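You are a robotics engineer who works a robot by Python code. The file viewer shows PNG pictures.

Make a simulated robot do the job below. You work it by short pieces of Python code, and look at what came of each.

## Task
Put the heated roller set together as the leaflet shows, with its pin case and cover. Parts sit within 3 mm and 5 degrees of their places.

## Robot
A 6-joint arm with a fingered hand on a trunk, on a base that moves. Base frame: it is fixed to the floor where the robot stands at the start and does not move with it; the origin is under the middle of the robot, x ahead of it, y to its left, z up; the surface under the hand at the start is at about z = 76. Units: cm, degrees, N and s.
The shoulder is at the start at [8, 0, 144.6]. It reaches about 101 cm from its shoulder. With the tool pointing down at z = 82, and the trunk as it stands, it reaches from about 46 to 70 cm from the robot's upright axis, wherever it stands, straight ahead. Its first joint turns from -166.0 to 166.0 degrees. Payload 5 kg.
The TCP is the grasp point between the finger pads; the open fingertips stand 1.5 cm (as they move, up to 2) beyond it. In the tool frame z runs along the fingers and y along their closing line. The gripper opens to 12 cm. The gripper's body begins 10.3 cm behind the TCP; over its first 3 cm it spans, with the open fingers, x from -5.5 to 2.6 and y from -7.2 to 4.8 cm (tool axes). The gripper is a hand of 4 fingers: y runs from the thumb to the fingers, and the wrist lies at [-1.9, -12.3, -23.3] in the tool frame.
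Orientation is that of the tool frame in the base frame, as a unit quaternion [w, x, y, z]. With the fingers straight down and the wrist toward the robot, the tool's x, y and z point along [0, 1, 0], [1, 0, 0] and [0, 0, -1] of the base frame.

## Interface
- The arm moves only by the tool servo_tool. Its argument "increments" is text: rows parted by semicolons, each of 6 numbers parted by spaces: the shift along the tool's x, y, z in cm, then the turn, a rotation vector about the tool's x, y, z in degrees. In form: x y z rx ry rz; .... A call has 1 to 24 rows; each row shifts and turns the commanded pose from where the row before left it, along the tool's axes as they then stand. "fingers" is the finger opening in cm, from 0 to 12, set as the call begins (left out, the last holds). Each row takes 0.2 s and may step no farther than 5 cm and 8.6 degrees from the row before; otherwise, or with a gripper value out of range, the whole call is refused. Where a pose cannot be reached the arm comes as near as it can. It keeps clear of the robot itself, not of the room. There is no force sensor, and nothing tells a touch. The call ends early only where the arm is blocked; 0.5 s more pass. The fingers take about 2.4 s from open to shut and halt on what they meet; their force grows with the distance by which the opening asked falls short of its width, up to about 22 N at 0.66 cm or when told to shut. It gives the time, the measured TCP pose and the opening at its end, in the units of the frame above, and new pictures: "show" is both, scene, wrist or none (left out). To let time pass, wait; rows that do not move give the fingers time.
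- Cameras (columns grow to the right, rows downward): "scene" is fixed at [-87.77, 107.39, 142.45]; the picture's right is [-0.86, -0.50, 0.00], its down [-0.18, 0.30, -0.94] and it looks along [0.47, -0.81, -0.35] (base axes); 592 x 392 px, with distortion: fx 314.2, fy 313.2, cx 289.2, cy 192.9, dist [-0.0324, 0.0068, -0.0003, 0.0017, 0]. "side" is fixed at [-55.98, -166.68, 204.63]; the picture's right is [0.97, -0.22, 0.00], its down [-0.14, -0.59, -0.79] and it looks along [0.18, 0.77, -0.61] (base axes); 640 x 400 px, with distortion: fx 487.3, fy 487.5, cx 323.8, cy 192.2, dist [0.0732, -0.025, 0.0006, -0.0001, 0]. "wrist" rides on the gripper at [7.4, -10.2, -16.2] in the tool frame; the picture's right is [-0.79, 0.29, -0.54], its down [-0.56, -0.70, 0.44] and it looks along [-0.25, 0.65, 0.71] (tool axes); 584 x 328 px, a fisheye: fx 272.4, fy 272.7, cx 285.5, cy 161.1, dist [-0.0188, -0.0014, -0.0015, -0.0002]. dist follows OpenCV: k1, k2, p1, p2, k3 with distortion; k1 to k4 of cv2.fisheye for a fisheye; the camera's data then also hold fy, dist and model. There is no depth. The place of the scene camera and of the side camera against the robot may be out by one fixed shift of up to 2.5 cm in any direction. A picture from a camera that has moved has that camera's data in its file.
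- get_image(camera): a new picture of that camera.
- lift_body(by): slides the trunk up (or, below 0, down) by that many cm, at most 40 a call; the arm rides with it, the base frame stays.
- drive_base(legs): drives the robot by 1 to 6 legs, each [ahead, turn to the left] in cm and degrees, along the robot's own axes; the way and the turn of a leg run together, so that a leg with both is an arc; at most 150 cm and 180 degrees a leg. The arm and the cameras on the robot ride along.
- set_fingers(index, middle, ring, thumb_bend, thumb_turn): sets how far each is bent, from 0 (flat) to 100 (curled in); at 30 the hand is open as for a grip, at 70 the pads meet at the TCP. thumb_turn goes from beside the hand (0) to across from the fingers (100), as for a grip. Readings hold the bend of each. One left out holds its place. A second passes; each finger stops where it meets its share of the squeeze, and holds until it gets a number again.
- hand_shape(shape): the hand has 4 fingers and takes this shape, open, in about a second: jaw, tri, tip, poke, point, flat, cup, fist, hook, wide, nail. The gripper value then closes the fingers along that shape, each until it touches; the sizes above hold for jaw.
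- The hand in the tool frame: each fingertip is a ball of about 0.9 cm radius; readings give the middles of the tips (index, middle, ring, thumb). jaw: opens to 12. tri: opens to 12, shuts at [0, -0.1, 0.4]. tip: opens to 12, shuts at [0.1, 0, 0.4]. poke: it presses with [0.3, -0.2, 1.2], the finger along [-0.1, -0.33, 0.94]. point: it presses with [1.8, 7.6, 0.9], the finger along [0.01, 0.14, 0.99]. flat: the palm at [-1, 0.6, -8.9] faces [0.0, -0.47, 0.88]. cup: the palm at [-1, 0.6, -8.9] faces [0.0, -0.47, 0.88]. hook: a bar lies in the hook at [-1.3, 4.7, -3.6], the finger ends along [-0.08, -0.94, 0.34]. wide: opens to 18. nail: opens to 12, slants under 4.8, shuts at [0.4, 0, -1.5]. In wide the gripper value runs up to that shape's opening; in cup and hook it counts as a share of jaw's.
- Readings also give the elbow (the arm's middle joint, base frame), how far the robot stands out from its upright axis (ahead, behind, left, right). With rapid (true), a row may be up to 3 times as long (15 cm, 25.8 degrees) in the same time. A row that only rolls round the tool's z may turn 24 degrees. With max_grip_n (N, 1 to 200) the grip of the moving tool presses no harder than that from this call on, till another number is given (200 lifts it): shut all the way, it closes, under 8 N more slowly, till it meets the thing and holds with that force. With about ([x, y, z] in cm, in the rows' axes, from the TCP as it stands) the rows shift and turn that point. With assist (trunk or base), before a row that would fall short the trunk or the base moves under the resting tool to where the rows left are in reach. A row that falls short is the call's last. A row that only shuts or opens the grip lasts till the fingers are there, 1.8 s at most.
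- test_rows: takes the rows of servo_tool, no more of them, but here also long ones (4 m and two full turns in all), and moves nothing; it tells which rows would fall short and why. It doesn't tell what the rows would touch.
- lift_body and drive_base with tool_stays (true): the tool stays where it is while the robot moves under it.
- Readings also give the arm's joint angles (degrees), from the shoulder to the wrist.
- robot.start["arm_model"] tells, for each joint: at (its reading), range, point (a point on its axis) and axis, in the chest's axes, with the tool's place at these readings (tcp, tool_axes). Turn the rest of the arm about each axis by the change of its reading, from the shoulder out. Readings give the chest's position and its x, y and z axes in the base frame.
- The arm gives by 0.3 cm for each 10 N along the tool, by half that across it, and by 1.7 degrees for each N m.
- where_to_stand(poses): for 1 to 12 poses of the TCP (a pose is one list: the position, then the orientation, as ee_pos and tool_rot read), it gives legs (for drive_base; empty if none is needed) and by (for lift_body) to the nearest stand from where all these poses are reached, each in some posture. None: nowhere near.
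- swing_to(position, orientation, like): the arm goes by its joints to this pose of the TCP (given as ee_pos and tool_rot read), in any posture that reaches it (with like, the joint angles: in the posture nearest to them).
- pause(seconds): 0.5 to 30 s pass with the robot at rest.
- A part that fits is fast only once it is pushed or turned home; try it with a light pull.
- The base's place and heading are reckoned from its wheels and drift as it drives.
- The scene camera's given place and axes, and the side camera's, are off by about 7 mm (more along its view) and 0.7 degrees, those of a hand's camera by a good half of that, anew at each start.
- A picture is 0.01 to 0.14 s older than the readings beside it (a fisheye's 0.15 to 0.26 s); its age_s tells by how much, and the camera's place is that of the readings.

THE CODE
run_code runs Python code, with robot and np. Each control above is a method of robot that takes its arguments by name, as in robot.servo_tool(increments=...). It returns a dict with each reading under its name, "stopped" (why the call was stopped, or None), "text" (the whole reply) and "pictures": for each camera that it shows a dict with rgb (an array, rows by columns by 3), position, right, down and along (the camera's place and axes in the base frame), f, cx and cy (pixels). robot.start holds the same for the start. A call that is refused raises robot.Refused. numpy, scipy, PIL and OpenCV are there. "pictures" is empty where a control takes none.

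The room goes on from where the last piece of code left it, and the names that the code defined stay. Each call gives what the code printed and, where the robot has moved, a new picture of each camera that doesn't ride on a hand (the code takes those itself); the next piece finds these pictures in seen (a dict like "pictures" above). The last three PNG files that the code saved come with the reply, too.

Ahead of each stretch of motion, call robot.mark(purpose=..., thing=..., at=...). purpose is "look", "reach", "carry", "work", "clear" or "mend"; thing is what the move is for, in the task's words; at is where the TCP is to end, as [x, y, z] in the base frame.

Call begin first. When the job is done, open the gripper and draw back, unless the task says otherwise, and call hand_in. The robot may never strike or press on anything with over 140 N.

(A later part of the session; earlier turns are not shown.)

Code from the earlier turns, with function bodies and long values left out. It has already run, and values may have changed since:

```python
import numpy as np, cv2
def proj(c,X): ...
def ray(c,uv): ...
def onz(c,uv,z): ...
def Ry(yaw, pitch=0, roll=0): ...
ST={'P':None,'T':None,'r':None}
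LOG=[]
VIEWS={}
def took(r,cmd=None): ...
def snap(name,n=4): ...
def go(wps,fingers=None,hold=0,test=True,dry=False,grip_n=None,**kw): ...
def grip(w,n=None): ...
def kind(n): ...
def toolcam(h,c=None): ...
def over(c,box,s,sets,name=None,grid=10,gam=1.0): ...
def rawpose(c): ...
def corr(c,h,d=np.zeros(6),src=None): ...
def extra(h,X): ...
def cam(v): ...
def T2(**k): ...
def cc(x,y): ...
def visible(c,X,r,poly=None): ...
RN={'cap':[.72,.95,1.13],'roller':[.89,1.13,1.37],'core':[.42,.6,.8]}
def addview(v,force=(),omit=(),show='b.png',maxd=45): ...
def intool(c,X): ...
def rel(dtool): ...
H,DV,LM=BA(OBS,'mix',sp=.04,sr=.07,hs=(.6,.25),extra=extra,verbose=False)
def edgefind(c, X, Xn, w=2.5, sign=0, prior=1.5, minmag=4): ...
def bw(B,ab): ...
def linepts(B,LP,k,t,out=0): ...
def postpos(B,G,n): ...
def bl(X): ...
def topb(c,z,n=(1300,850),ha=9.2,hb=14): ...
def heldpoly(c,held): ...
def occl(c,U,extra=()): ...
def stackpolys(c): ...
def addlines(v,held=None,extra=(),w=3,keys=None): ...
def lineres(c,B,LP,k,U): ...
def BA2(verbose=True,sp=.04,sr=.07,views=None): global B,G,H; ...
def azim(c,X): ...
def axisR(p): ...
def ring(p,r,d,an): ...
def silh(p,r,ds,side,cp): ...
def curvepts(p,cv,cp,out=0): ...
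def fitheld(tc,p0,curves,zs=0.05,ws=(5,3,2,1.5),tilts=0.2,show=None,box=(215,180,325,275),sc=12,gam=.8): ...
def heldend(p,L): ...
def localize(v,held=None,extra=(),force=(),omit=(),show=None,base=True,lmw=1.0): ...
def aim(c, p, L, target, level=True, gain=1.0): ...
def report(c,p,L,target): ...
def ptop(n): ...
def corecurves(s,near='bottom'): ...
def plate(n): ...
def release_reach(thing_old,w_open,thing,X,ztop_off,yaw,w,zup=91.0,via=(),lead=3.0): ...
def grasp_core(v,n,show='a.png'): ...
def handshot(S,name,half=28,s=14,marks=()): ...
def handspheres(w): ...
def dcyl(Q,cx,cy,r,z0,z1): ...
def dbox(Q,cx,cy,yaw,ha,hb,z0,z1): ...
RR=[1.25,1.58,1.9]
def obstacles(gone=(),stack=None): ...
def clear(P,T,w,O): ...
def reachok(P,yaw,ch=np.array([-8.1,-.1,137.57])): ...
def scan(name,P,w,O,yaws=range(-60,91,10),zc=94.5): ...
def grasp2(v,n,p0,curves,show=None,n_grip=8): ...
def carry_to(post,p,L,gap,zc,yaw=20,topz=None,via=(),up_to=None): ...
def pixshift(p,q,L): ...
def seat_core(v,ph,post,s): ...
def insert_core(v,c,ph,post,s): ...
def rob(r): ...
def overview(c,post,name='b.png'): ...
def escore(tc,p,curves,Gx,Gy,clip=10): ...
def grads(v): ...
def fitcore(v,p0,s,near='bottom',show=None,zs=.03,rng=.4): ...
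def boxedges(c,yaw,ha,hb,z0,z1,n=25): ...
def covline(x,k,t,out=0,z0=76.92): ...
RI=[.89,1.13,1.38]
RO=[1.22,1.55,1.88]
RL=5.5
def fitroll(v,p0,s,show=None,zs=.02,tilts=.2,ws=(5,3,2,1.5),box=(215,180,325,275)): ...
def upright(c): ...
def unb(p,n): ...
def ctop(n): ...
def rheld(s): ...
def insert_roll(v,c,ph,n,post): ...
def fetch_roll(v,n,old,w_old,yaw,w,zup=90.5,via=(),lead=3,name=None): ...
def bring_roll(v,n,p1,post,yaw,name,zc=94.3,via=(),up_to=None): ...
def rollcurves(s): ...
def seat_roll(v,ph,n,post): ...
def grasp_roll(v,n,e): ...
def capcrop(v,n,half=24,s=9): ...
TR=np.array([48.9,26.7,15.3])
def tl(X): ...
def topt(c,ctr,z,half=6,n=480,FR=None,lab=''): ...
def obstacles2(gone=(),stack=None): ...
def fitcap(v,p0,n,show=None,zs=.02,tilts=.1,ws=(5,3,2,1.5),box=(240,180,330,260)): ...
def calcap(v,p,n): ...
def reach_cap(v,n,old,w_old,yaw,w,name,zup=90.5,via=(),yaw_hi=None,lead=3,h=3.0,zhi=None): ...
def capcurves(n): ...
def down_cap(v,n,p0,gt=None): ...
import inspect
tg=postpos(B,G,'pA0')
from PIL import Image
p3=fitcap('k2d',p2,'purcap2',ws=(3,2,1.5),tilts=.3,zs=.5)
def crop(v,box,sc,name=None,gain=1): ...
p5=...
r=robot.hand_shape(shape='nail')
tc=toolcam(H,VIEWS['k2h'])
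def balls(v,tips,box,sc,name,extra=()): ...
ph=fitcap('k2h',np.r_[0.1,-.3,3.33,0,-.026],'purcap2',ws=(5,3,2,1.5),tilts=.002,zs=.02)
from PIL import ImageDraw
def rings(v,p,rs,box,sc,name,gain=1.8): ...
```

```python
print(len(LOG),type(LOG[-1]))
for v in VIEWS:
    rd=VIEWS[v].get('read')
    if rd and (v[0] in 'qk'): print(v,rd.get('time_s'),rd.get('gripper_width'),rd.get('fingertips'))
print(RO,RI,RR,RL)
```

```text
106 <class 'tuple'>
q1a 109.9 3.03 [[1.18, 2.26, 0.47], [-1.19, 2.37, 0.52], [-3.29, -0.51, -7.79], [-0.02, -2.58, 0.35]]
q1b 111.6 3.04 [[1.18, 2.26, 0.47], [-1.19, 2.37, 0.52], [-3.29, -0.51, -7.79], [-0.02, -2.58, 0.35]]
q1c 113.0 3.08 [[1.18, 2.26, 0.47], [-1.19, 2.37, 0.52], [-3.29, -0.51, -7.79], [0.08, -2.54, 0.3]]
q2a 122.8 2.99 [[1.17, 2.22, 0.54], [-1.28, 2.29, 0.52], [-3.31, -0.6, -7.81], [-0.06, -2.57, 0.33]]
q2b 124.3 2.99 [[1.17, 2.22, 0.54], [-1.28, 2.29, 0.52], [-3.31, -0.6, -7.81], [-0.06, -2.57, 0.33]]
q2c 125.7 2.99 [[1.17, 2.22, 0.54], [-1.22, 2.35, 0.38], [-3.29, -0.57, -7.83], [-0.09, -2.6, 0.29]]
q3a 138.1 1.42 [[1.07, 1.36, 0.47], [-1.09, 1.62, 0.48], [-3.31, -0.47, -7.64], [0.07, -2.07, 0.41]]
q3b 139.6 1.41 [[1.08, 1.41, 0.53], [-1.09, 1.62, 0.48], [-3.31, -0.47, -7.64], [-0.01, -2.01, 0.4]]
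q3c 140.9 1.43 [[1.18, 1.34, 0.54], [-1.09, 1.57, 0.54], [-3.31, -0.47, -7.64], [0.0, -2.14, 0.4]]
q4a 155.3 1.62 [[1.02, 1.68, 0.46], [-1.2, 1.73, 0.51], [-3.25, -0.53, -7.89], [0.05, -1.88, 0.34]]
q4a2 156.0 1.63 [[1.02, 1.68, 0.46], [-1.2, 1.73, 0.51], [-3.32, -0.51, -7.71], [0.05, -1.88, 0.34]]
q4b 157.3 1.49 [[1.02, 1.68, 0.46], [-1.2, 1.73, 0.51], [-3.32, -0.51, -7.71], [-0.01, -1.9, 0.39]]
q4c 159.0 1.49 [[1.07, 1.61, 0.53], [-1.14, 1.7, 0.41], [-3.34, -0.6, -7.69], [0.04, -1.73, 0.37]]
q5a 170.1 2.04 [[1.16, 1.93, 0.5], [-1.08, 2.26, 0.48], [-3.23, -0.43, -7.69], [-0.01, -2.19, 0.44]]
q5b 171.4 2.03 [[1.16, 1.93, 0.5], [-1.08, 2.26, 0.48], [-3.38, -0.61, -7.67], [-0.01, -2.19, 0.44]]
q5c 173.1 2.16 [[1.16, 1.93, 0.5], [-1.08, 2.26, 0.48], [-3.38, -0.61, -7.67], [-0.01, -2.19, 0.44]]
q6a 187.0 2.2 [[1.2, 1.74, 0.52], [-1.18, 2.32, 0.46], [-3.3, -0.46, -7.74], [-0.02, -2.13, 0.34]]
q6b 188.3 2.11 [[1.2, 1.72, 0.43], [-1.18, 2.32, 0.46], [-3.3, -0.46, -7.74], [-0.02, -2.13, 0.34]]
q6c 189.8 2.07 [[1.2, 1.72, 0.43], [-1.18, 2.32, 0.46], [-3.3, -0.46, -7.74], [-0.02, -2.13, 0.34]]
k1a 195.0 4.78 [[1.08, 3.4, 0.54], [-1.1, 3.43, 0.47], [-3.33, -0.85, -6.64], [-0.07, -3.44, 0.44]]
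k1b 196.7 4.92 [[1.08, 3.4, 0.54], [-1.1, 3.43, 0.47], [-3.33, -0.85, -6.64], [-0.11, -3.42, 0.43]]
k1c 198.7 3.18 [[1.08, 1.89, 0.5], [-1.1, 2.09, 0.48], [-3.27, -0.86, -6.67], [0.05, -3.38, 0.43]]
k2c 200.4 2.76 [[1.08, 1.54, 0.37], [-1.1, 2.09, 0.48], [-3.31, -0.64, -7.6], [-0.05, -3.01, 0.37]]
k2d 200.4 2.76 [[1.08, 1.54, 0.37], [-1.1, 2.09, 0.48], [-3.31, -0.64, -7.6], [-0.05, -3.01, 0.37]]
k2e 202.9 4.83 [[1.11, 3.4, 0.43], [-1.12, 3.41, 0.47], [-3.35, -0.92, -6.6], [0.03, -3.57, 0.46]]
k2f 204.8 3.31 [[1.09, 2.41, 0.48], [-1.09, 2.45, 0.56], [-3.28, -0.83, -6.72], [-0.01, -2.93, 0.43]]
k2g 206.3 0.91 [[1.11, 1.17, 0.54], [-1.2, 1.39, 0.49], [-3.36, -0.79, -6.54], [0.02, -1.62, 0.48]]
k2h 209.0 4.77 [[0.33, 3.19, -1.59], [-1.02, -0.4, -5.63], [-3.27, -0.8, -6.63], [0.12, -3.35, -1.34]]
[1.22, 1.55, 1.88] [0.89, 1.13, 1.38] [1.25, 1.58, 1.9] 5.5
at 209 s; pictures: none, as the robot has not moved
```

```python
for e in LOG[-32:]:
    print([ (np.round(x,2).tolist() if isinstance(x,np.ndarray) and x.size<=3 else (x if not isinstance(x,(np.ndarray,dict)) else type(x).__name__)) for x in e])
for v in VIEWS:
    rd=VIEWS[v].get('read')
    if rd and (v[0] not in 'qk'): print(v,rd.get('time_s'),rd.get('gripper_width'),rd.get('fingertips'))
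```

```text
, 90.86], 1.49]
[159.0, [53.87, -15.67, 85.66], [53.84, -15.46, 85.71], 1.49]
[160.4, [53.87, -15.67, 85.66], [53.87, -15.57, 85.48], 3.13]
[163.9, [37.4, 16.66, 85.57], [37.25, 16.63, 85.41], 3.84]
[165.0, [37.71, 16.84, 82.1], [37.55, 16.95, 81.94], 3.84]
[166.1, [37.71, 16.84, 82.1], [37.54, 16.95, 81.96], 2.26]
[170.1, [49.63, -23.04, 93.36], [49.48, -23.11, 93.22], 2.04]
[171.4, [49.57, -22.96, 91.28], [49.5, -22.89, 91.08], 2.03]
[173.1, [49.55, -23.0, 86.03], [49.29, -22.96, 85.9], 2.16]
[174.4, [49.55, -23.0, 86.03], [49.31, -22.89, 85.85], 3.67]
[179.3, [43.01, 47.08, 85.57], [42.91, 46.97, 85.48], 4.01]
[180.4, [42.86, 47.31, 81.95], [42.77, 47.41, 81.85], 4.01]
[181.9, [42.86, 47.31, 81.95], [42.78, 47.4, 81.87], 2.34]
[187.0, [55.92, -20.79, 93.22], [55.67, -20.63, 92.97], 2.2]
[188.3, [56.11, -20.65, 91.18], [56.01, -20.55, 90.99], 2.11]
[189.8, [56.11, -20.68, 85.81], [55.92, -20.51, 85.92], 2.07]
[191.5, [56.11, -20.68, 85.81], [56.03, -20.55, 85.75], 3.87]
[195.0, [37.35, 10.52, 81.44], [37.23, 10.33, 81.6], 4.78]
[196.7, [37.66, 10.8, 78.14], [37.58, 10.82, 78.45], 4.92]
[197.2, [37.56, 10.56, 78.04], [37.51, 10.63, 78.44], 5.1]
[198.7, [37.56, 10.56, 78.04], [37.54, 10.76, 78.34], 3.18]
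[200.4, [37.56, 10.56, 81.24], [37.22, 10.58, 81.21], 2.76]
[201.3, [38.34, 10.48, 79.23], [38.16, 10.45, 79.25], 2.76]
[202.9, [38.34, 10.48, 79.23], [38.14, 10.46, 79.27], 4.83]
[203.7, [38.04, 10.59, 78.42], [37.81, 10.52, 78.46], 4.88]
[204.8, [38.04, 10.59, 78.42], [37.81, 10.53, 78.48], 3.31]
[206.3, [38.04, 10.59, 81.42], [37.93, 10.57, 81.38], 0.91]
[209.0, [38.04, 10.59, 81.42], [37.93, 10.56, 81.36], 4.77]
v0 0.0 11.97 [[0.84, 6.83, 0.36], [-1.43, 6.94, 0.46], [-3.62, 6.9, 0.05], [0.06, -6.89, 0.22]]
v1 1.2 11.96 [[0.84, 6.83, 0.36], [-1.43, 6.94, 0.46], [-3.62, 6.9, 0.05], [0.06, -6.89, 0.22]]
v2 2.6 11.96 [[0.84, 6.83, 0.36], [-1.43, 6.94, 0.46], [-3.62, 6.9, 0.05], [0.06, -6.89, 0.22]]
vA 4.9 11.96 [[0.84, 6.83, 0.36], [-1.43, 6.94, 0.46], [-3.62, 6.9, 0.05], [0.06, -6.89, 0.22]]
vB 7.1 11.96 [[0.84, 6.83, 0.36], [-1.43, 6.94, 0.46], [-3.62, 6.9, 0.05], [0.06, -6.89, 0.22]]
vC 9.3 11.96 [[0.84, 6.83, 0.36], [-1.43, 6.94, 0.46], [-3.62, 6.9, 0.05], [0.06, -6.89, 0.22]]
g1a 13.2 4.97 [[1.1, 3.35, 0.53], [-1.03, 3.39, 0.46], [-3.35, -0.79, -6.5], [-0.04, -3.53, 0.34]]
g1b 14.4 4.27 [[1.09, 2.9, 0.45], [-1.12, 3.11, 0.56], [-3.35, -0.79, -6.5], [-0.04, -3.11, 0.32]]
g1c 14.9 4.27 [[1.09, 2.9, 0.45], [-1.12, 3.11, 0.56], [-3.35, -0.79, -6.5], [-0.04, -3.11, 0.32]]
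g1d 16.6 1.66 [[1.18, 1.49, 0.52], [-1.16, 1.53, 0.51], [-3.29, -0.81, -6.77], [-0.03, -2.2, 0.37]]
p1a 19.2 1.79 [[1.26, 1.64, 0.55], [-1.21, 1.57, 0.53], [-3.27, -0.52, -7.77], [0.16, -2.11, 0.3]]
p1b 20.2 1.78 [[1.26, 1.64, 0.55], [-1.21, 1.57, 0.53], [-3.27, -0.52, -7.77], [0.16, -2.11, 0.3]]
p1c 20.7 1.78 [[1.26, 1.64, 0.55], [-1.21, 1.57, 0.53], [-3.27, -0.52, -7.77], [0.16, -2.11, 0.3]]
p1d 22.3 1.65 [[1.15, 1.62, 0.47], [-1.21, 1.57, 0.53], [-3.27, -0.52, -7.77], [0.16, -2.11, 0.3]]
p1e 24.4 1.66 [[1.06, 1.53, 0.53], [-1.21, 1.57, 0.53], [-3.27, -0.52, -7.77], [0.04, -2.24, 0.25]]
p1f 25.8 4.14 [[1.12, 2.99, 0.43], [-1.11, 3.0, 0.51], [-3.29, -0.86, -6.75], [0.04, -3.24, 0.32]]
g2a 28.3 3.92 [[1.14, 2.81, 0.48], [-1.16, 2.9, 0.47], [-3.29, -0.78, -6.57], [0.07, -3.04, 0.25]]
g2b 29.6 3.92 [[1.14, 2.81, 0.48], [-1.16, 2.9, 0.47], [-3.29, -0.78, -6.57], [0.07, -3.04, 0.25]]
g2c 31.1 1.02 [[1.2, 1.17, 0.62], [-1.13, 1.33, 0.46], [-3.35, -0.79, -6.76], [-0.08, -2.05, 0.45]]
p2a 34.7 0.94 [[1.16, 1.14, 0.48], [-1.13, 1.33, 0.46], [-3.36, -0.54, -7.68], [0.12, -1.92, 0.46]]
p2b 36.2 0.94 [[1.16, 1.14, 0.48], [-1.13, 1.33, 0.46], [-3.36, -0.54, -7.68], [0.12, -1.92, 0.46]]
p2c 37.5 0.94 [[1.16, 1.14, 0.48], [-1.13, 1.33, 0.46], [-3.36, -0.54, -7.68], [0.12, -1.92, 0.46]]
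g3a 42.7 4.27 [[1.15, 2.91, 0.45], [-1.09, 2.99, 0.48], [-3.19, -0.84, -6.53], [-0.04, -3.12, 0.41]]
g3b 43.8 4.27 [[1.15, 2.91, 0.45], [-1.09, 2.99, 0.48], [-3.19, -0.84, -6.53], [-0.04, -3.12, 0.41]]
g3c 45.5 2.26 [[1.04, 1.59, 0.47], [-1.1, 1.74, 0.38], [-3.19, -0.84, -6.53], [0.02, -2.43, 0.33]]
p3a 49.3 1.72 [[1.17, 1.38, 0.53], [-1.25, 1.71, 0.51], [-3.35, -0.55, -7.8], [-0.08, -2.21, 0.37]]
p3b 50.9 1.72 [[1.17, 1.38, 0.53], [-1.25, 1.71, 0.51], [-3.35, -0.55, -7.8], [-0.08, -2.21, 0.37]]
p3c 52.1 1.74 [[1.17, 1.38, 0.53], [-1.14, 1.72, 0.35], [-3.35, -0.55, -7.8], [-0.08, -2.21, 0.37]]
g4a 57.1 3.52 [[1.1, 2.57, 0.5], [-1.23, 2.61, 0.36], [-3.29, -0.84, -6.59], [0.05, -2.71, 0.28]]
g4b 58.2 3.52 [[1.1, 2.57, 0.5], [-1.23, 2.61, 0.36], [-3.29, -0.84, -6.59], [0.05, -2.71, 0.28]]
g4c 59.9 0.77 [[1.09, 0.94, 0.5], [-1.18, 1.19, 0.51], [-3.3, -0.8, -6.65], [0.03, -1.64, 0.41]]
p4a 63.3 0.61 [[1.02, 0.79, 0.46], [-1.18, 1.19, 0.51], [-3.28, -0.5, -7.73], [-0.05, -1.6, 0.3]]
p4b 64.8 0.61 [[1.02, 0.79, 0.46], [-1.18, 1.19, 0.51], [-3.28, -0.5, -7.73], [-0.05, -1.6, 0.3]]
p4c 66.3 0.67 [[1.02, 0.79, 0.46], [-1.18, 1.19, 0.51], [-3.28, -0.5, -7.73], [-0.05, -1.6, 0.3]]
g5a 72.9 3.42 [[1.08, 2.67, 0.51], [-1.06, 2.65, 0.47], [-3.28, -0.82, -6.51], [-0.04, -2.78, 0.41]]
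g5b 73.9 3.42 [[1.08, 2.67, 0.51], [-1.06, 2.65, 0.47], [-3.28, -0.82, -6.51], [-0.04, -2.78, 0.41]]
g5c 75.2 1.34 [[1.04, 1.08, 0.47], [-1.22, 1.52, 0.46], [-3.28, -0.82, -6.51], [-0.05, -1.89, 0.34]]
p5a 80.2 1.1 [[1.06, 1.11, 0.49], [-1.07, 1.59, 0.42], [-3.37, -0.52, -7.8], [-0.05, -1.66, 0.29]]
p5b 81.7 1.1 [[1.06, 1.11, 0.49], [-1.07, 1.59, 0.42], [-3.37, -0.52, -7.8], [-0.05, -1.66, 0.29]]
p5c 83.0 1.11 [[1.06, 1.11, 0.49], [-1.09, 1.49, 0.51], [-3.37, -0.52, -7.8], [-0.04, -1.75, 0.21]]
g6a 89.5 2.7 [[1.13, 2.34, 0.55], [-1.08, 2.29, 0.5], [-3.32, -0.83, -6.51], [0.07, -2.45, 0.45]]
g6b 90.8 2.7 [[1.13, 2.34, 0.55], [-1.08, 2.29, 0.5], [-3.32, -0.83, -6.51], [0.07, -2.45, 0.45]]
g6c 92.1 0.74 [[1.06, 0.89, 0.51], [-1.1, 1.3, 0.57], [-3.28, -0.82, -6.68], [-0.03, -1.59, 0.36]]
p6a 97.1 0.54 [[1.09, 0.81, 0.36], [-1.24, 1.18, 0.52], [-3.27, -0.49, -7.89], [0.05, -1.51, 0.34]]
p6b 98.6 0.51 [[1.09, 0.81, 0.36], [-1.24, 1.18, 0.52], [-3.27, -0.49, -7.89], [0.05, -1.51, 0.34]]
p6c 100.3 0.45 [[1.14, 0.84, 0.55], [-1.24, 1.18, 0.52], [-3.27, -0.49, -7.89], [-0.04, -1.56, 0.41]]
r1a 104.5 4.87 [[1.07, 3.39, 0.52], [-1.06, 3.35, 0.45], [-3.32, -0.85, -6.45], [-0.05, -3.54, 0.27]]
r1b 105.6 4.88 [[1.07, 3.39, 0.52], [-1.06, 3.35, 0.45], [-3.32, -0.85, -6.45], [-0.05, -3.54, 0.27]]
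r1c 106.9 3.12 [[1.08, 2.41, 0.46], [-1.19, 2.37, 0.52], [-3.33, -0.79, -6.78], [0.02, -2.58, 0.36]]
r2a 117.2 4.82 [[1.06, 3.37, 0.52], [-1.09, 3.38, 0.5], [-3.27, -0.87, -6.66], [-0.06, -3.49, 0.26]]
r2b 118.3 4.82 [[1.06, 3.37, 0.52], [-1.09, 3.38, 0.5], [-3.27, -0.87, -6.66], [-0.06, -3.49, 0.26]]
r2c 120.0 3.02 [[1.17, 2.22, 0.54], [-1.28, 2.29, 0.52], [-3.31, -0.85, -7.16], [-0.06, -2.57, 0.33]]
r3a 131.1 3.69 [[1.11, 2.86, 0.5], [-1.1, 2.8, 0.51], [-3.37, -0.76, -6.57], [-0.1, -2.89, 0.34]]
r3b 132.2 3.69 [[1.11, 2.86, 0.5], [-1.1, 2.8, 0.51], [-3.37, -0.76, -6.57], [-0.1, -2.89, 0.34]]
r3c 133.5 1.55 [[1.12, 1.25, 0.44], [-1.09, 1.62, 0.48], [-3.37, -0.76, -6.57], [0.0, -2.18, 0.5]]
r4a 147.4 3.58 [[1.12, 2.84, 0.52], [-1.16, 2.77, 0.47], [-3.34, -0.96, -6.51], [0.0, -2.9, 0.39]]
r4b 148.5 3.58 [[1.12, 2.84, 0.52], [-1.16, 2.77, 0.47], [-3.34, -0.96, -6.51], [0.0, -2.9, 0.39]]
r4c 150.2 1.61 [[1.2, 1.58, 0.48], [-1.13, 1.72, 0.46], [-3.26, -0.87, -7.19], [0.0, -1.88, 0.4]]
r5a 163.9 3.84 [[1.13, 2.99, 0.46], [-1.16, 2.99, 0.49], [-3.33, -0.74, -6.6], [-0.11, -3.07, 0.33]]
r5b 165.0 3.84 [[1.13, 2.99, 0.46], [-1.16, 2.99, 0.49], [-3.33, -0.74, -6.6], [-0.11, -3.07, 0.33]]
r5c 166.1 2.26 [[1.2, 1.95, 0.52], [-1.0, 2.32, 0.48], [-3.33, -0.74, -6.6], [-0.01, -2.19, 0.44]]
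r6a 179.3 4.01 [[1.16, 2.93, 0.57], [-1.12, 2.98, 0.57], [-3.27, -0.89, -6.48], [0.07, -3.21, 0.43]]
r6b 180.4 4.01 [[1.16, 2.93, 0.57], [-1.12, 2.98, 0.57], [-3.27, -0.89, -6.48], [0.07, -3.21, 0.43]]
r6c 181.9 2.34 [[1.2, 1.89, 0.45], [-1.14, 2.33, 0.52], [-3.32, -0.79, -7.13], [-0.02, -2.25, 0.37]]
at 209 s; pictures: none, as the robot has not moved
```

```python
robot.mark(purpose='mend',thing='purple cap',at=[37.8,10.7,78.45])
r=robot.hand_shape(shape='tri')
d=ST['T']@np.array([ph[0]-0.05,ph[1]+0.12,ph[2]-0.42])
P=ST['P']; Pd=np.array([P[0]+d[0],P[1]+d[1],78.41])
print(Pd)
grip(5.0)
go([(Pd,ST['T'])],vmax=1.2,slow_end=(.3,.4),hold=1)
snap('k2i',6)
p7=fitcap('k2i',np.r_[0.05,-.12,.42,0.0,-0.026],'purcap2',ws=(5,3,2,1.5),tilts=.01,zs=.3,show='c.png')
print(p7,ST['r']['fingertips'],ST['Pm'],ST['P'])
```

```text
[37.87064586 10.69854499 78.41      ]
t=212.1 pos [37.93 10.56 81.37] err [-0.11 -0.03 -0.05] [ 0.02  0.26 -0.24] grip 5.02 stopped None
  tips [[1.08, 3.49, 0.52], [-1.06, 3.35, 0.35], [-3.33, -0.86, -6.43], [0.01, -3.52, 0.43]] [53.0, 54.0, 95.0, 53.0, 100.0]
t=213.3 pos [37.6  10.65 78.38] err [-0.27 -0.05 -0.03] [ 0.02  0.26 -0.24] grip 5.03 stopped None
held [ 0.05 -0.14  0.47] tilt [ 0.  -1.5] n [44, 20] res [0.14, 0.23]
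[ 0.05150682 -0.13773554  0.46664777  0.0008255  -0.02656897] [[1.08, 3.49, 0.52], [-1.06, 3.35, 0.35], [-3.33, -0.86, -6.43], [0.01, -3.52, 0.43]] [37.6  10.65 78.38] [37.87064586 10.69854499 78.41      ]
at 213 s; pictures: scene, side, c.png
```

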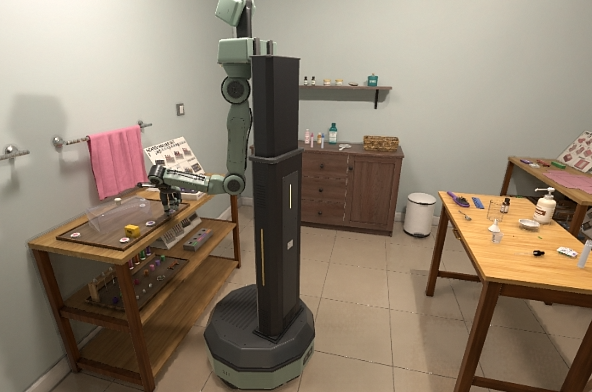

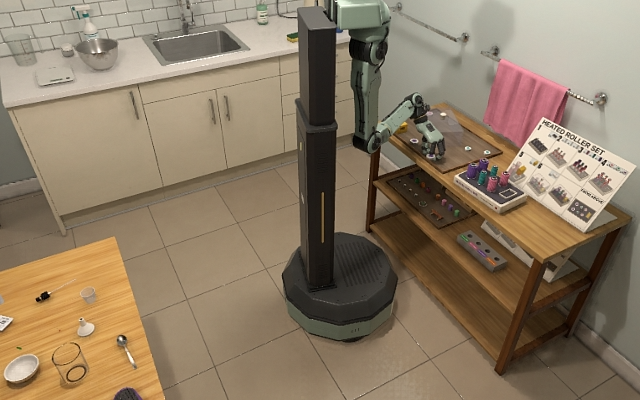

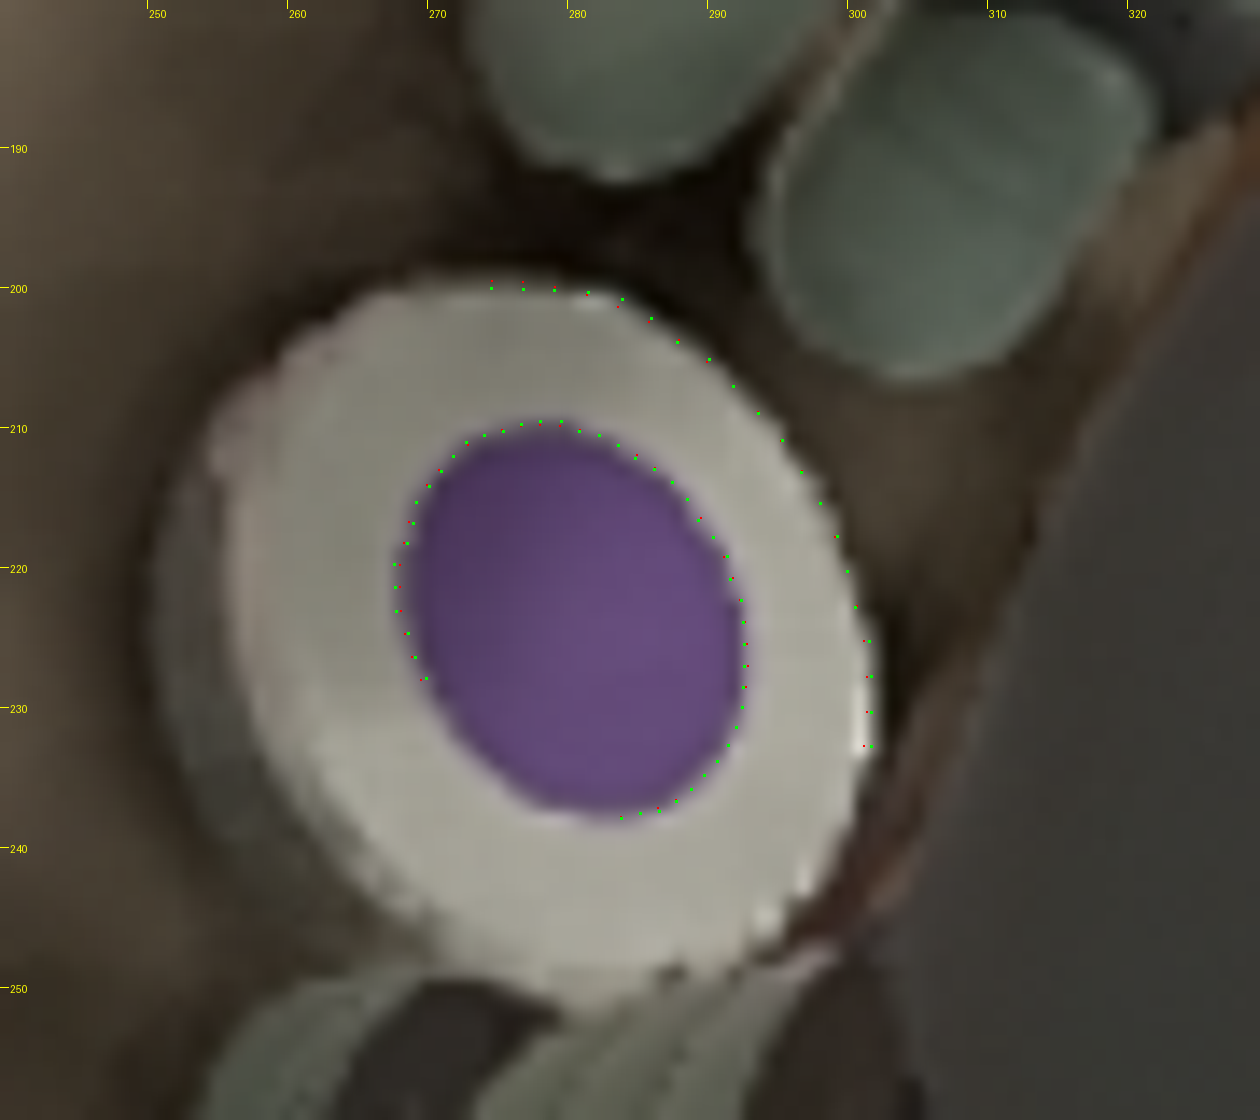

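```python
def squeeze(n=6,rows=5):
    r=robot.servo_tool(increments=';'.join(['0 0 0 0 0 0']*(rows+6)),fingers=0,max_grip_n=n); took(r)
    print('  tips',r['fingertips'],r['bend']); return r
r=squeeze(6,5)
snap('k2j',6)
p8=fitcap('k2j',p7,'purcap2',ws=(5,3,2,1.5),tilts=.1,zs=.3,show='c.png')
```

```text
t=216.4 pos [37.66 10.67 78.37] err [0. 0. 0.] [0. 0. 0.] grip 3.44 stopped None
  tips [[1.13, 2.53, 0.51], [-1.01, 2.45, 0.37], [-3.27, -0.57, -7.52], [0.06, -2.91, 0.38]] [59.0, 59.0, 100.0, 58.0, 100.0]
held [ 0.01 -0.07  0.46] tilt [ 0.6 -2.3] n [44, 20] res [0.11, 0.22]
at 216 s; pictures: scene, side, c.png
```

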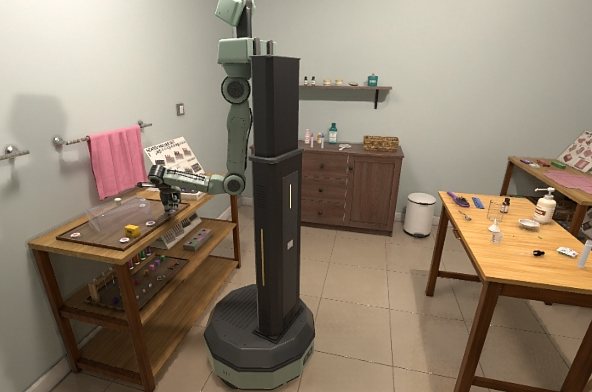

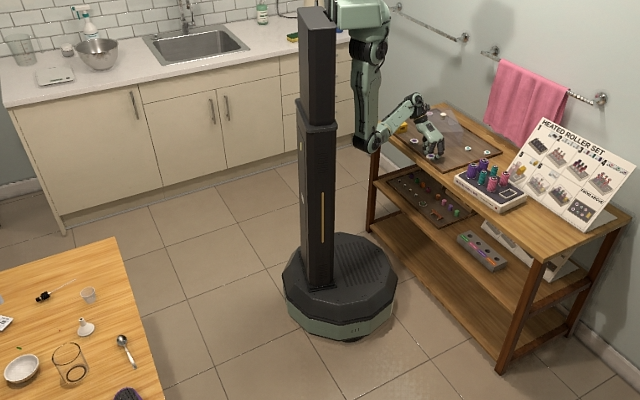

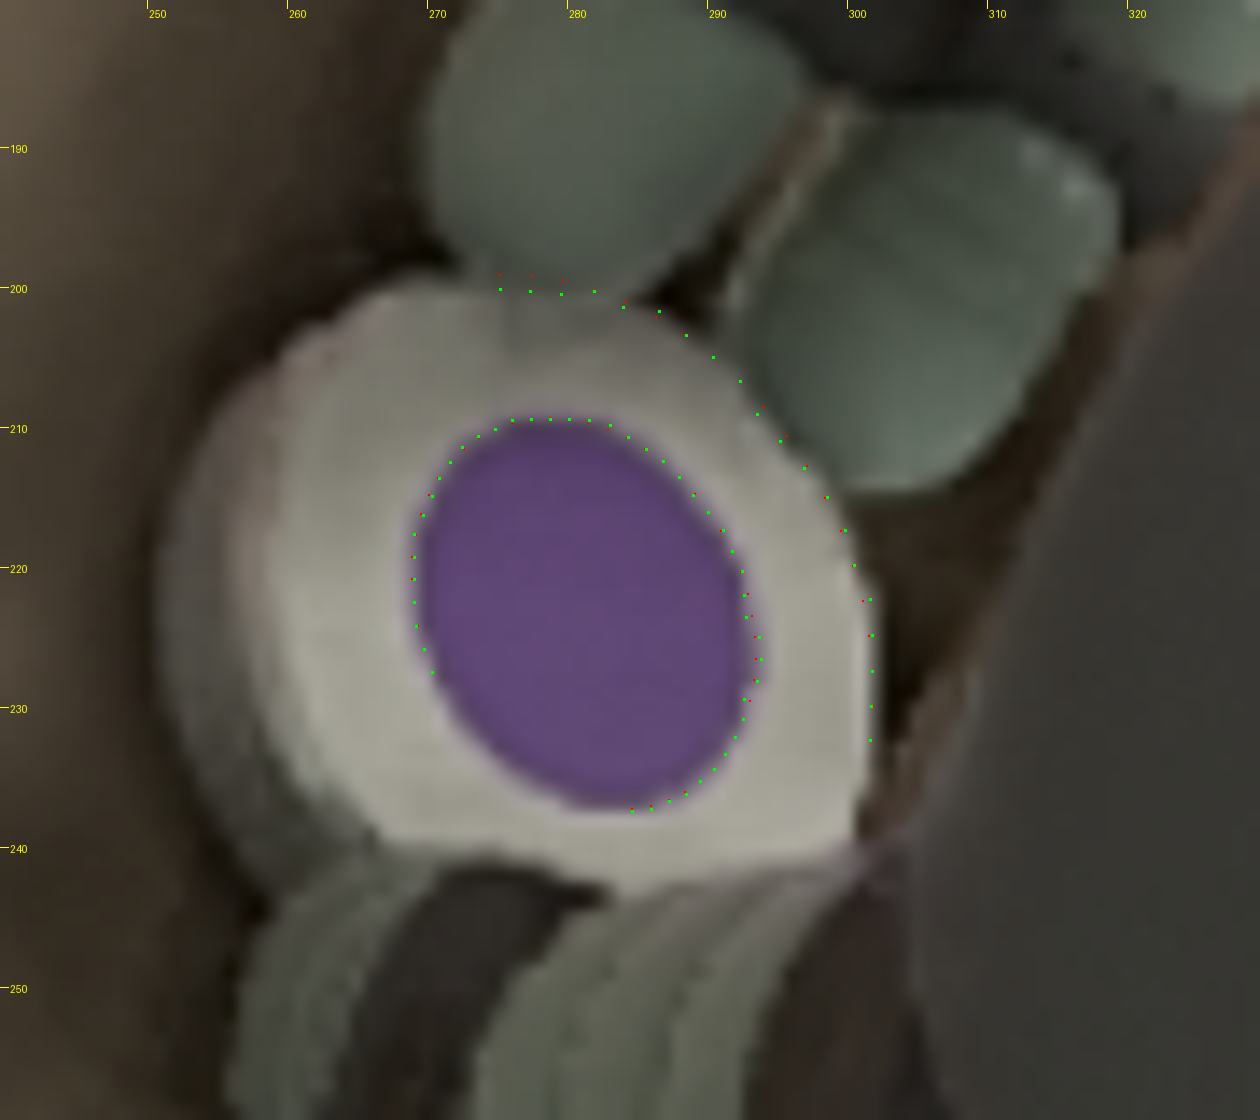

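```python
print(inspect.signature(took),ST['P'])
ST['P']=np.array([37.87064586,10.69854499,78.41]); ST['T']=Ry(-62,1.5)
def squeeze(n=6,rows=8):
    P,T=ST['P'].copy(),ST['T'].copy()
    r=robot.servo_tool(increments=';'.join(['0 0 0 0 0 0']*rows),fingers=0,max_grip_n=n); took(r); ST['P']=P; ST['T']=T
    for i in range(3):
        if r['fingertips'][2][2]<-7.35: break
        r=robot.servo_tool(increments='0 0 0 0 0 0;0 0 0 0 0 0'); took(r); ST['P']=P; ST['T']=T
    print('  tips',r['fingertips'],r['bend']); return r
robot.mark(purpose='carry',thing='purple cap',at=[float(tg[0]),float(tg[1]),87.9])
P=ST['P']
go([(P+[0,0,3.0],ST['T'])],vmax=1.0,slow_start=(.3,.4,.6),hold=1)
snap('k2k',6)
p9=fitcap('k2k',p8,'purcap2',ws=(5,3,2,1.5),tilts=.1,zs=.3,show='c.png')
print(p9,ST['r']['fingertips'],ST['Pm'])
```

```text
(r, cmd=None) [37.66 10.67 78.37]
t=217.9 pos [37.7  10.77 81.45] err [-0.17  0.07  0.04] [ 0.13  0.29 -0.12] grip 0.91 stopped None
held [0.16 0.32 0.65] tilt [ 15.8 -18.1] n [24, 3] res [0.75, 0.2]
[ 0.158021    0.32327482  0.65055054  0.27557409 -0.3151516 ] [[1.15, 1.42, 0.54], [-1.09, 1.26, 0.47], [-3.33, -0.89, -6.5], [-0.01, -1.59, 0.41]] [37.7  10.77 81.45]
at 218 s; pictures: scene, side, c.png
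```

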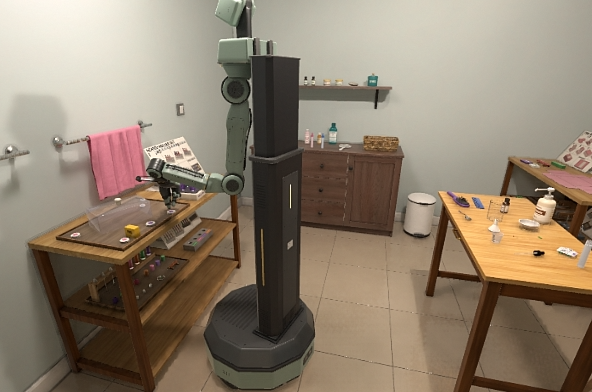

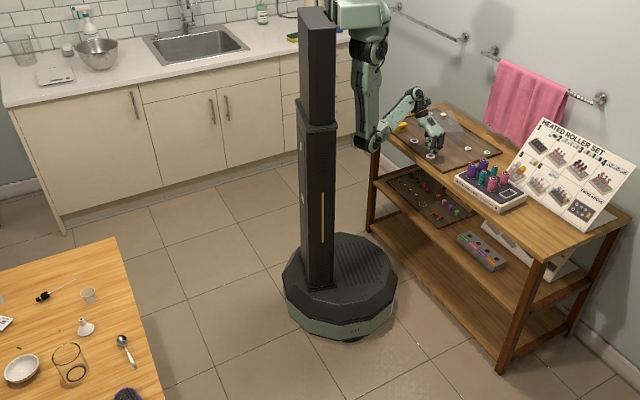

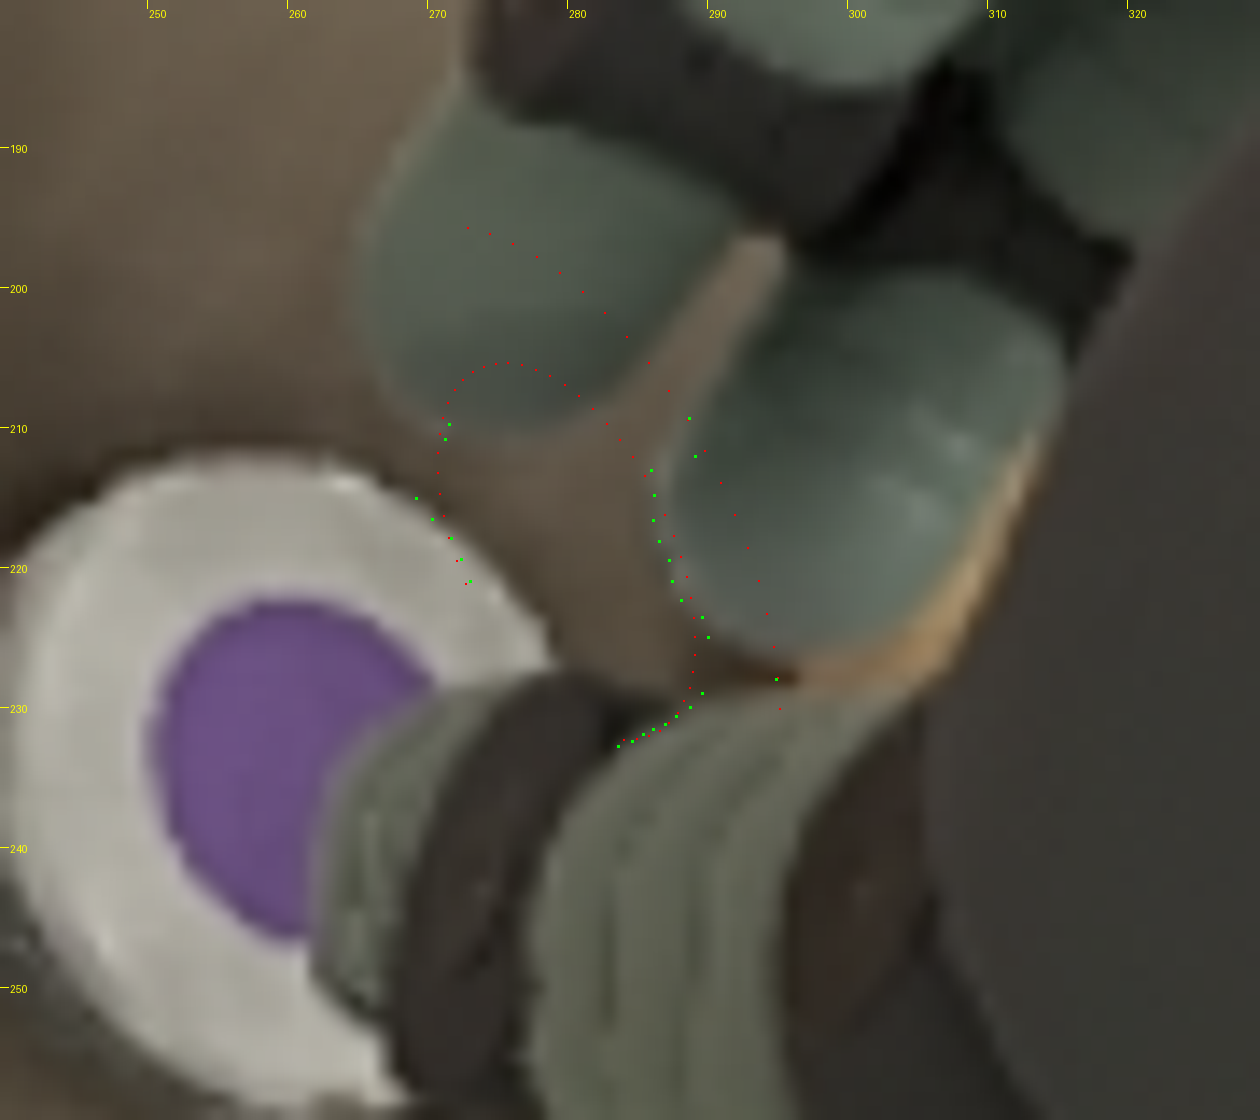

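```python
robot.mark(purpose='mend',thing='purple cap',at=[37.7,10.7,76.3])
r=robot.hand_shape(shape='nail')
grip(4.8,5)
snap('k2l',8)
c=localize('k2l',base=False)
pl=fitcap('k2l',np.r_[0.0,-.1,3.45,0,-.026],'purcap2',ws=(5,3,2,1.5),tilts=.002,zs=.3,show='c.png'); print(pl)
Xc=c['Pt']+c['Tt']@pl[:3] if 'Tt' in c else None
print(list(c.keys()),Xc,TR)
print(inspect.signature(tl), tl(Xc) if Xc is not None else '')
```

```text
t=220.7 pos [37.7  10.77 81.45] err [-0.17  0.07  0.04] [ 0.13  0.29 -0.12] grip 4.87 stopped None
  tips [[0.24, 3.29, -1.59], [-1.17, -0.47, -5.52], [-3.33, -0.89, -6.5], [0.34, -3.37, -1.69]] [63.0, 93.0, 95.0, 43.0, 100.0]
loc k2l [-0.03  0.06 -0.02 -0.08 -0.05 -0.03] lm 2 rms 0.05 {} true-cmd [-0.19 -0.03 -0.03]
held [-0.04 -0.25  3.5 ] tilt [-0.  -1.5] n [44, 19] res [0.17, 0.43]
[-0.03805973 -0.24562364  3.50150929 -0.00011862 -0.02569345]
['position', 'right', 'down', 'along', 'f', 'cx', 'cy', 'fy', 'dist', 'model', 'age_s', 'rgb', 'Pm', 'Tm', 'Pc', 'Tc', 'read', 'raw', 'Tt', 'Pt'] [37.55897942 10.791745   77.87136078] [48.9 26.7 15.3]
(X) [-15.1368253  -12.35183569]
at 221 s; pictures: scene, side, c.png
```

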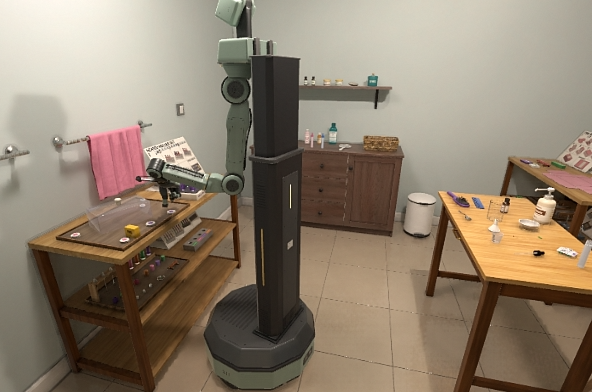

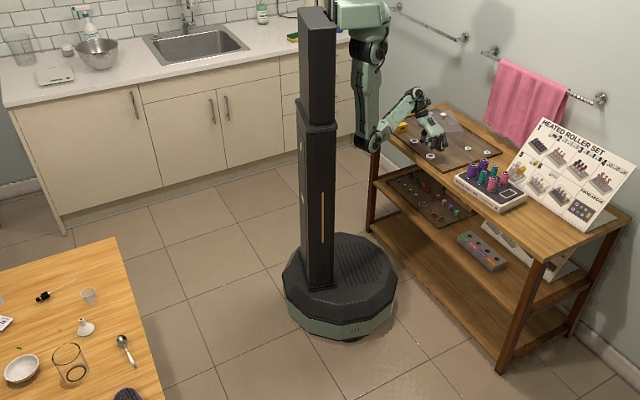

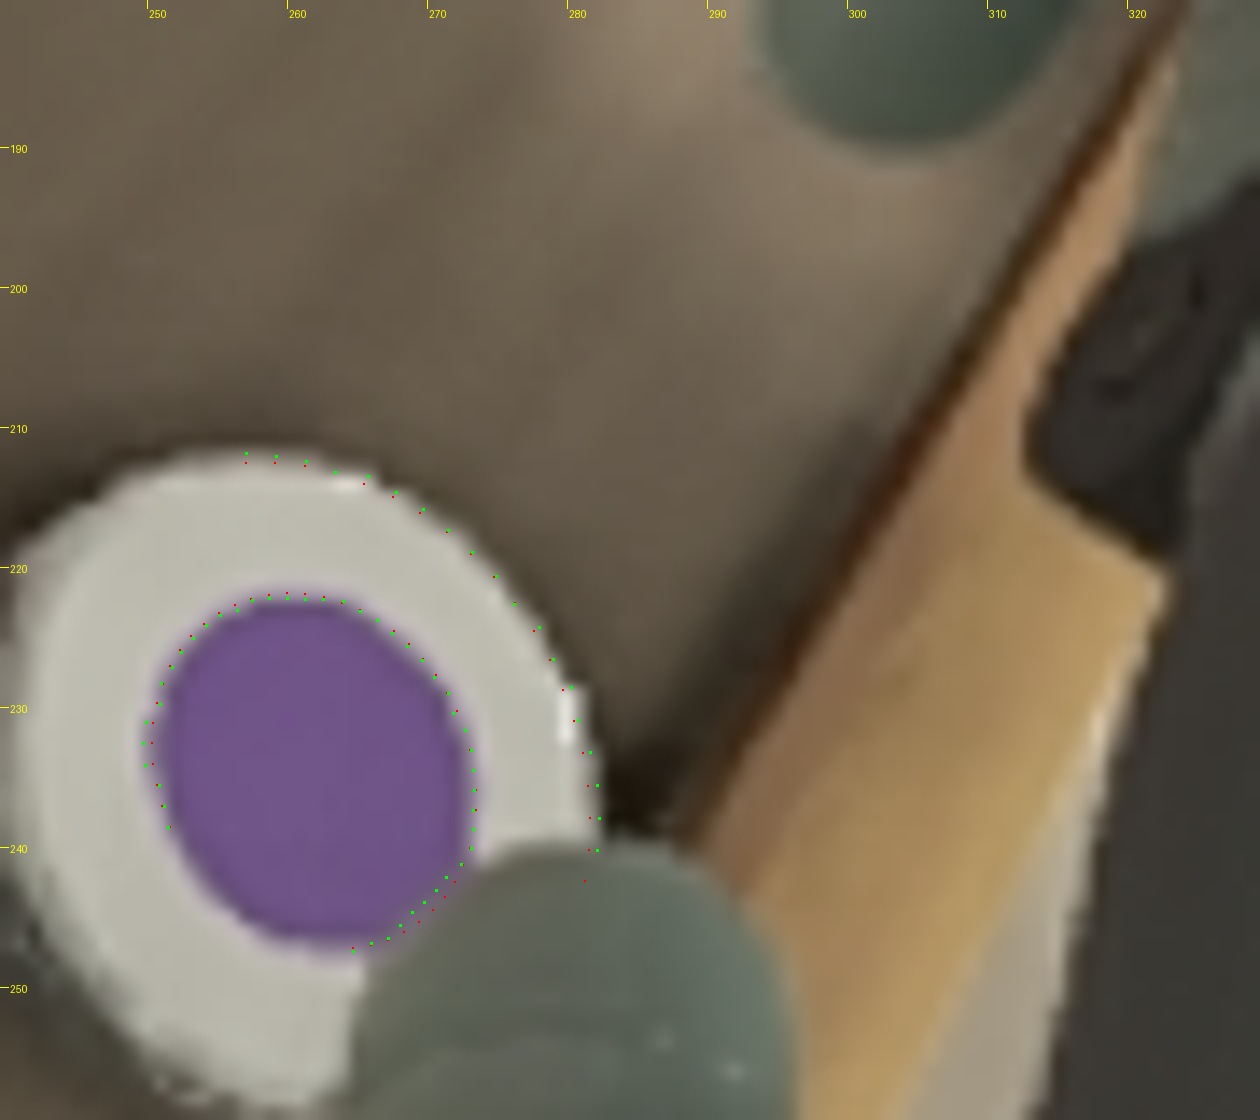

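```python
for u in [(299,221),(311,202),(290,236)]:
    for z in (76.9,77.5,78.0):
        X=np.array(onz(c,u,z)).reshape(-1); print(u,z,tl(X).round(2))
pl=fitcap('k2l',np.r_[0.0,-.3,3.39,0,-.026],'purcap2',ws=(2,1.5),tilts=.002,zs=.01); print(pl)
Xc=c['Pt']+c['Tt']@pl[:3]; print(Xc,tl(Xc))
for yaw in (-62,-68,-72):
    T=Ry(yaw,0); Pt=np.r_[Xc[:2],76.3]-T@np.array([.3,0,0])
    print(yaw,[ (tl(Pt+T@np.array(q)).round(2),round((Pt+T@np.array(q))[2],2)) for q in [(0.3,-3.35,-1.6),(0.2,-6,-2.6),(0.3,5,-2.9),(-1.1,2.5,-3.8),(-3.3,2.5,-4.5)]])
print(ST['r']['text'])
crop('k2l',(235,140,365,300),8,'a.png',gain=1.4)
```

```text
(299, 221) 76.9 [-17.72 -16.95]
(299, 221) 77.5 [-17.49 -16.48]
(299, 221) 78.0 [-17.3  -16.08]
(311, 202) 76.9 [-17.78 -19.95]
(311, 202) 77.5 [-17.55 -19.39]
(311, 202) 78.0 [-17.36 -18.92]
(290, 236) 76.9 [-17.73 -14.87]
(290, 236) 77.5 [-17.5  -14.46]
(290, 236) 78.0 [-17.31 -14.11]
held [ 0.   -0.31  3.39] tilt [-0.  -1.5] n [44, 19] res [0.21, 0.39]
[ 0.00456632 -0.30657318  3.3904646  -0.00004124 -0.02577712]
[37.56746598 10.86791358 77.98085543] [-15.10854069 -12.28060609]
-62 [(array([-15.85,  -9.01]), np.float64(77.9)), (array([-16.53,  -6.45]), np.float64(78.9)), (array([-14.01, -17.16]), np.float64(79.2)), (array([-15.92, -15.03]), np.float64(80.1)), (array([-18.07, -15.51]), np.float64(80.8))]
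-68 [(array([-15.5 ,  -8.95]), np.float64(77.9)), (array([-15.91,  -6.33]), np.float64(78.9)), (array([-14.53, -17.25]), np.float64(79.2)), (array([-16.21, -14.93]), np.float64(80.1)), (array([-18.39, -15.18]), np.float64(80.8))]
-72 [(array([-15.27,  -8.93]), np.float64(77.9)), (array([-15.49,  -6.29]), np.float64(78.9)), (array([-14.87, -17.28]), np.float64(79.2)), (array([-16.39, -14.84]), np.float64(80.1)), (array([-18.59, -14.95]), np.float64(80.8))]
time_s: 220.7
ee_pos: [37.7, 10.77, 81.45]
tool_rot: [0.011, 0.971, 0.241, 0.001]
gripper_width: 4.87
shape: nail
bend: [63.0, 93.0, 95.0, 43.0, 100.0]
fingertips: [[0.24, 3.29, -1.59], [-1.17, -0.47, -5.52], [-3.33, -0.89, -6.5], [0.34, -3.37, -1.69]]
joint angles: [-35.0, -0.5, 0.0, 109.7, -40.7, -109.5, 83.1]
elbow: [2.66, 1.98, 96.92]
joints allow a turn about the tool's z of: [10.0, -170.0]
trunk travel left (down, up): [-65.5, 18.5]
robot x, y, heading: [-8.07, -0.16, 0.0]
stands out: [50.7, 29.6, 33.8, 33.8]
chest position: [-8.18, -0.04, 137.67]
chest axes: [[1.0, 0.0002, 0.0], [-0.0002, 1.0, 0.0], [0.0, 0.0, 1.0]]
at 221 s; pictures: a.png
```

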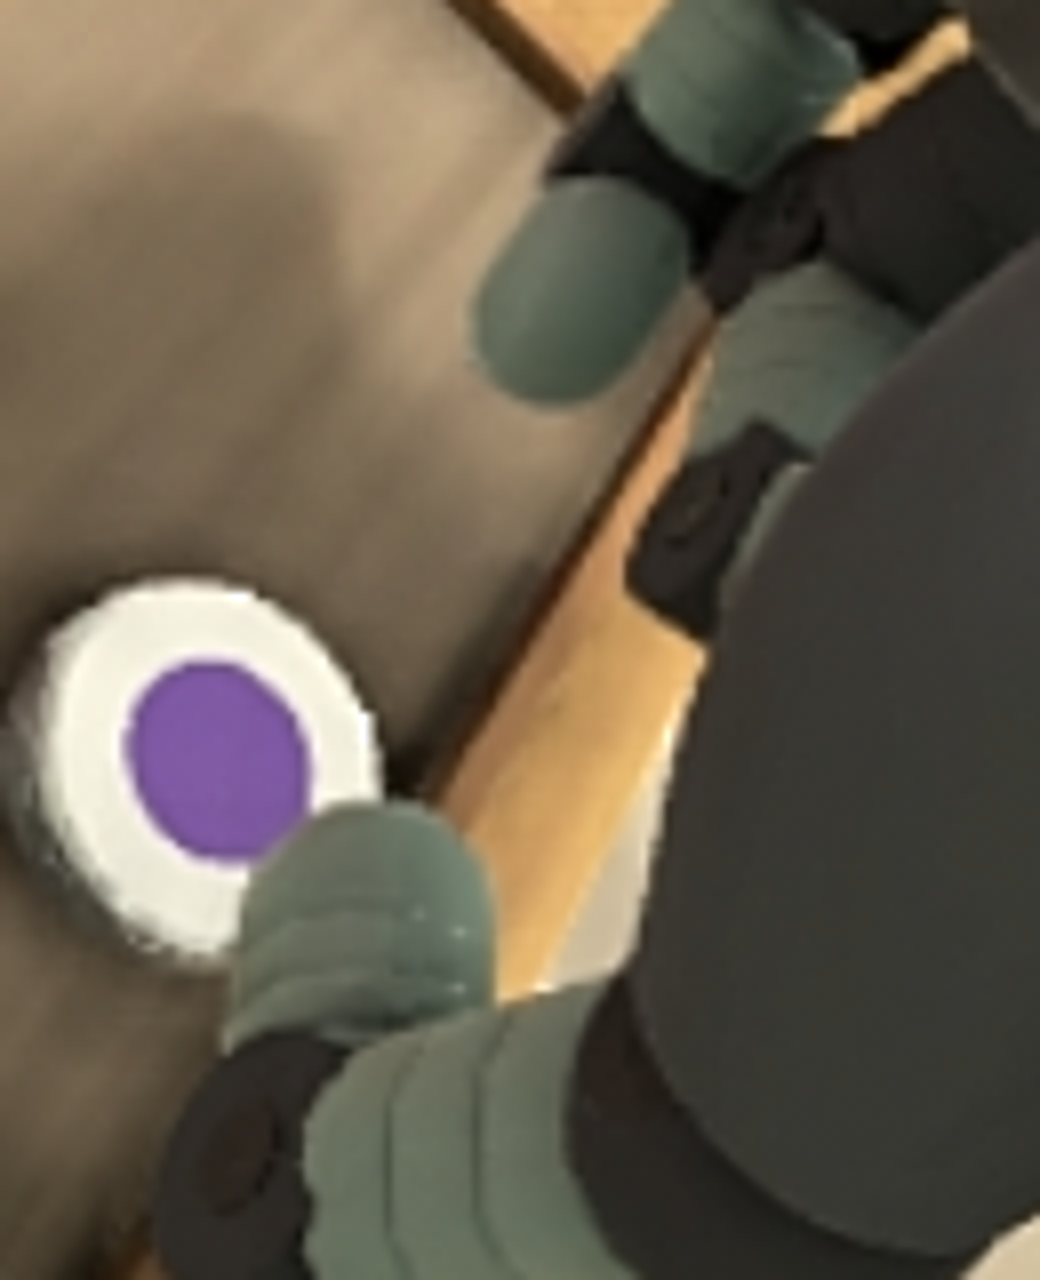

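```python
Tn=Ry(-64,0)
Xcmd=ST['P']+ST['T']@pl[:3]   # cap in commanded coordinates
Pd=Xcmd-Tn@np.array([0.3,-0.04,-1.4]); print(Pd)
go([(np.r_[Pd[:2],79.0],Tn),(Pd,Tn)],vmax=1.3,slow_end=(.3,.5),hold=2,blend=1)
snap('k2m',8)
pm=fitcap('k2m',np.r_[0.3,-.04,-1.4,0,0],'purcap2',ws=(5,3,2,1.5),tilts=.01,zs=.3,show='c.png',box=(250,170,340,250)); print(pm,ST['r']['fingertips'])
crop('k2m',(235,140,365,300),7,'a.png',gain=1.5)
```

```text
[37.52036279 10.72545756 76.61267208]
t=222.2 pos [37.26 10.76 76.54] err [-0.26  0.03 -0.07] [-0.08  0.33 -0.12] grip 4.83 stopped None
held [ 0.25  0.   -1.55] tilt [ 0.1 -0.1] n [44, 19] res [0.2, 0.3]
[ 0.25402134  0.0013229  -1.55343366  0.00248352 -0.00254516] [[0.2, 3.41, -1.53], [-1.17, -0.47, -5.52], [-3.33, -0.89, -6.5], [0.34, -3.37, -1.69]]
at 222 s; pictures: scene, side, c.png, a.png
```

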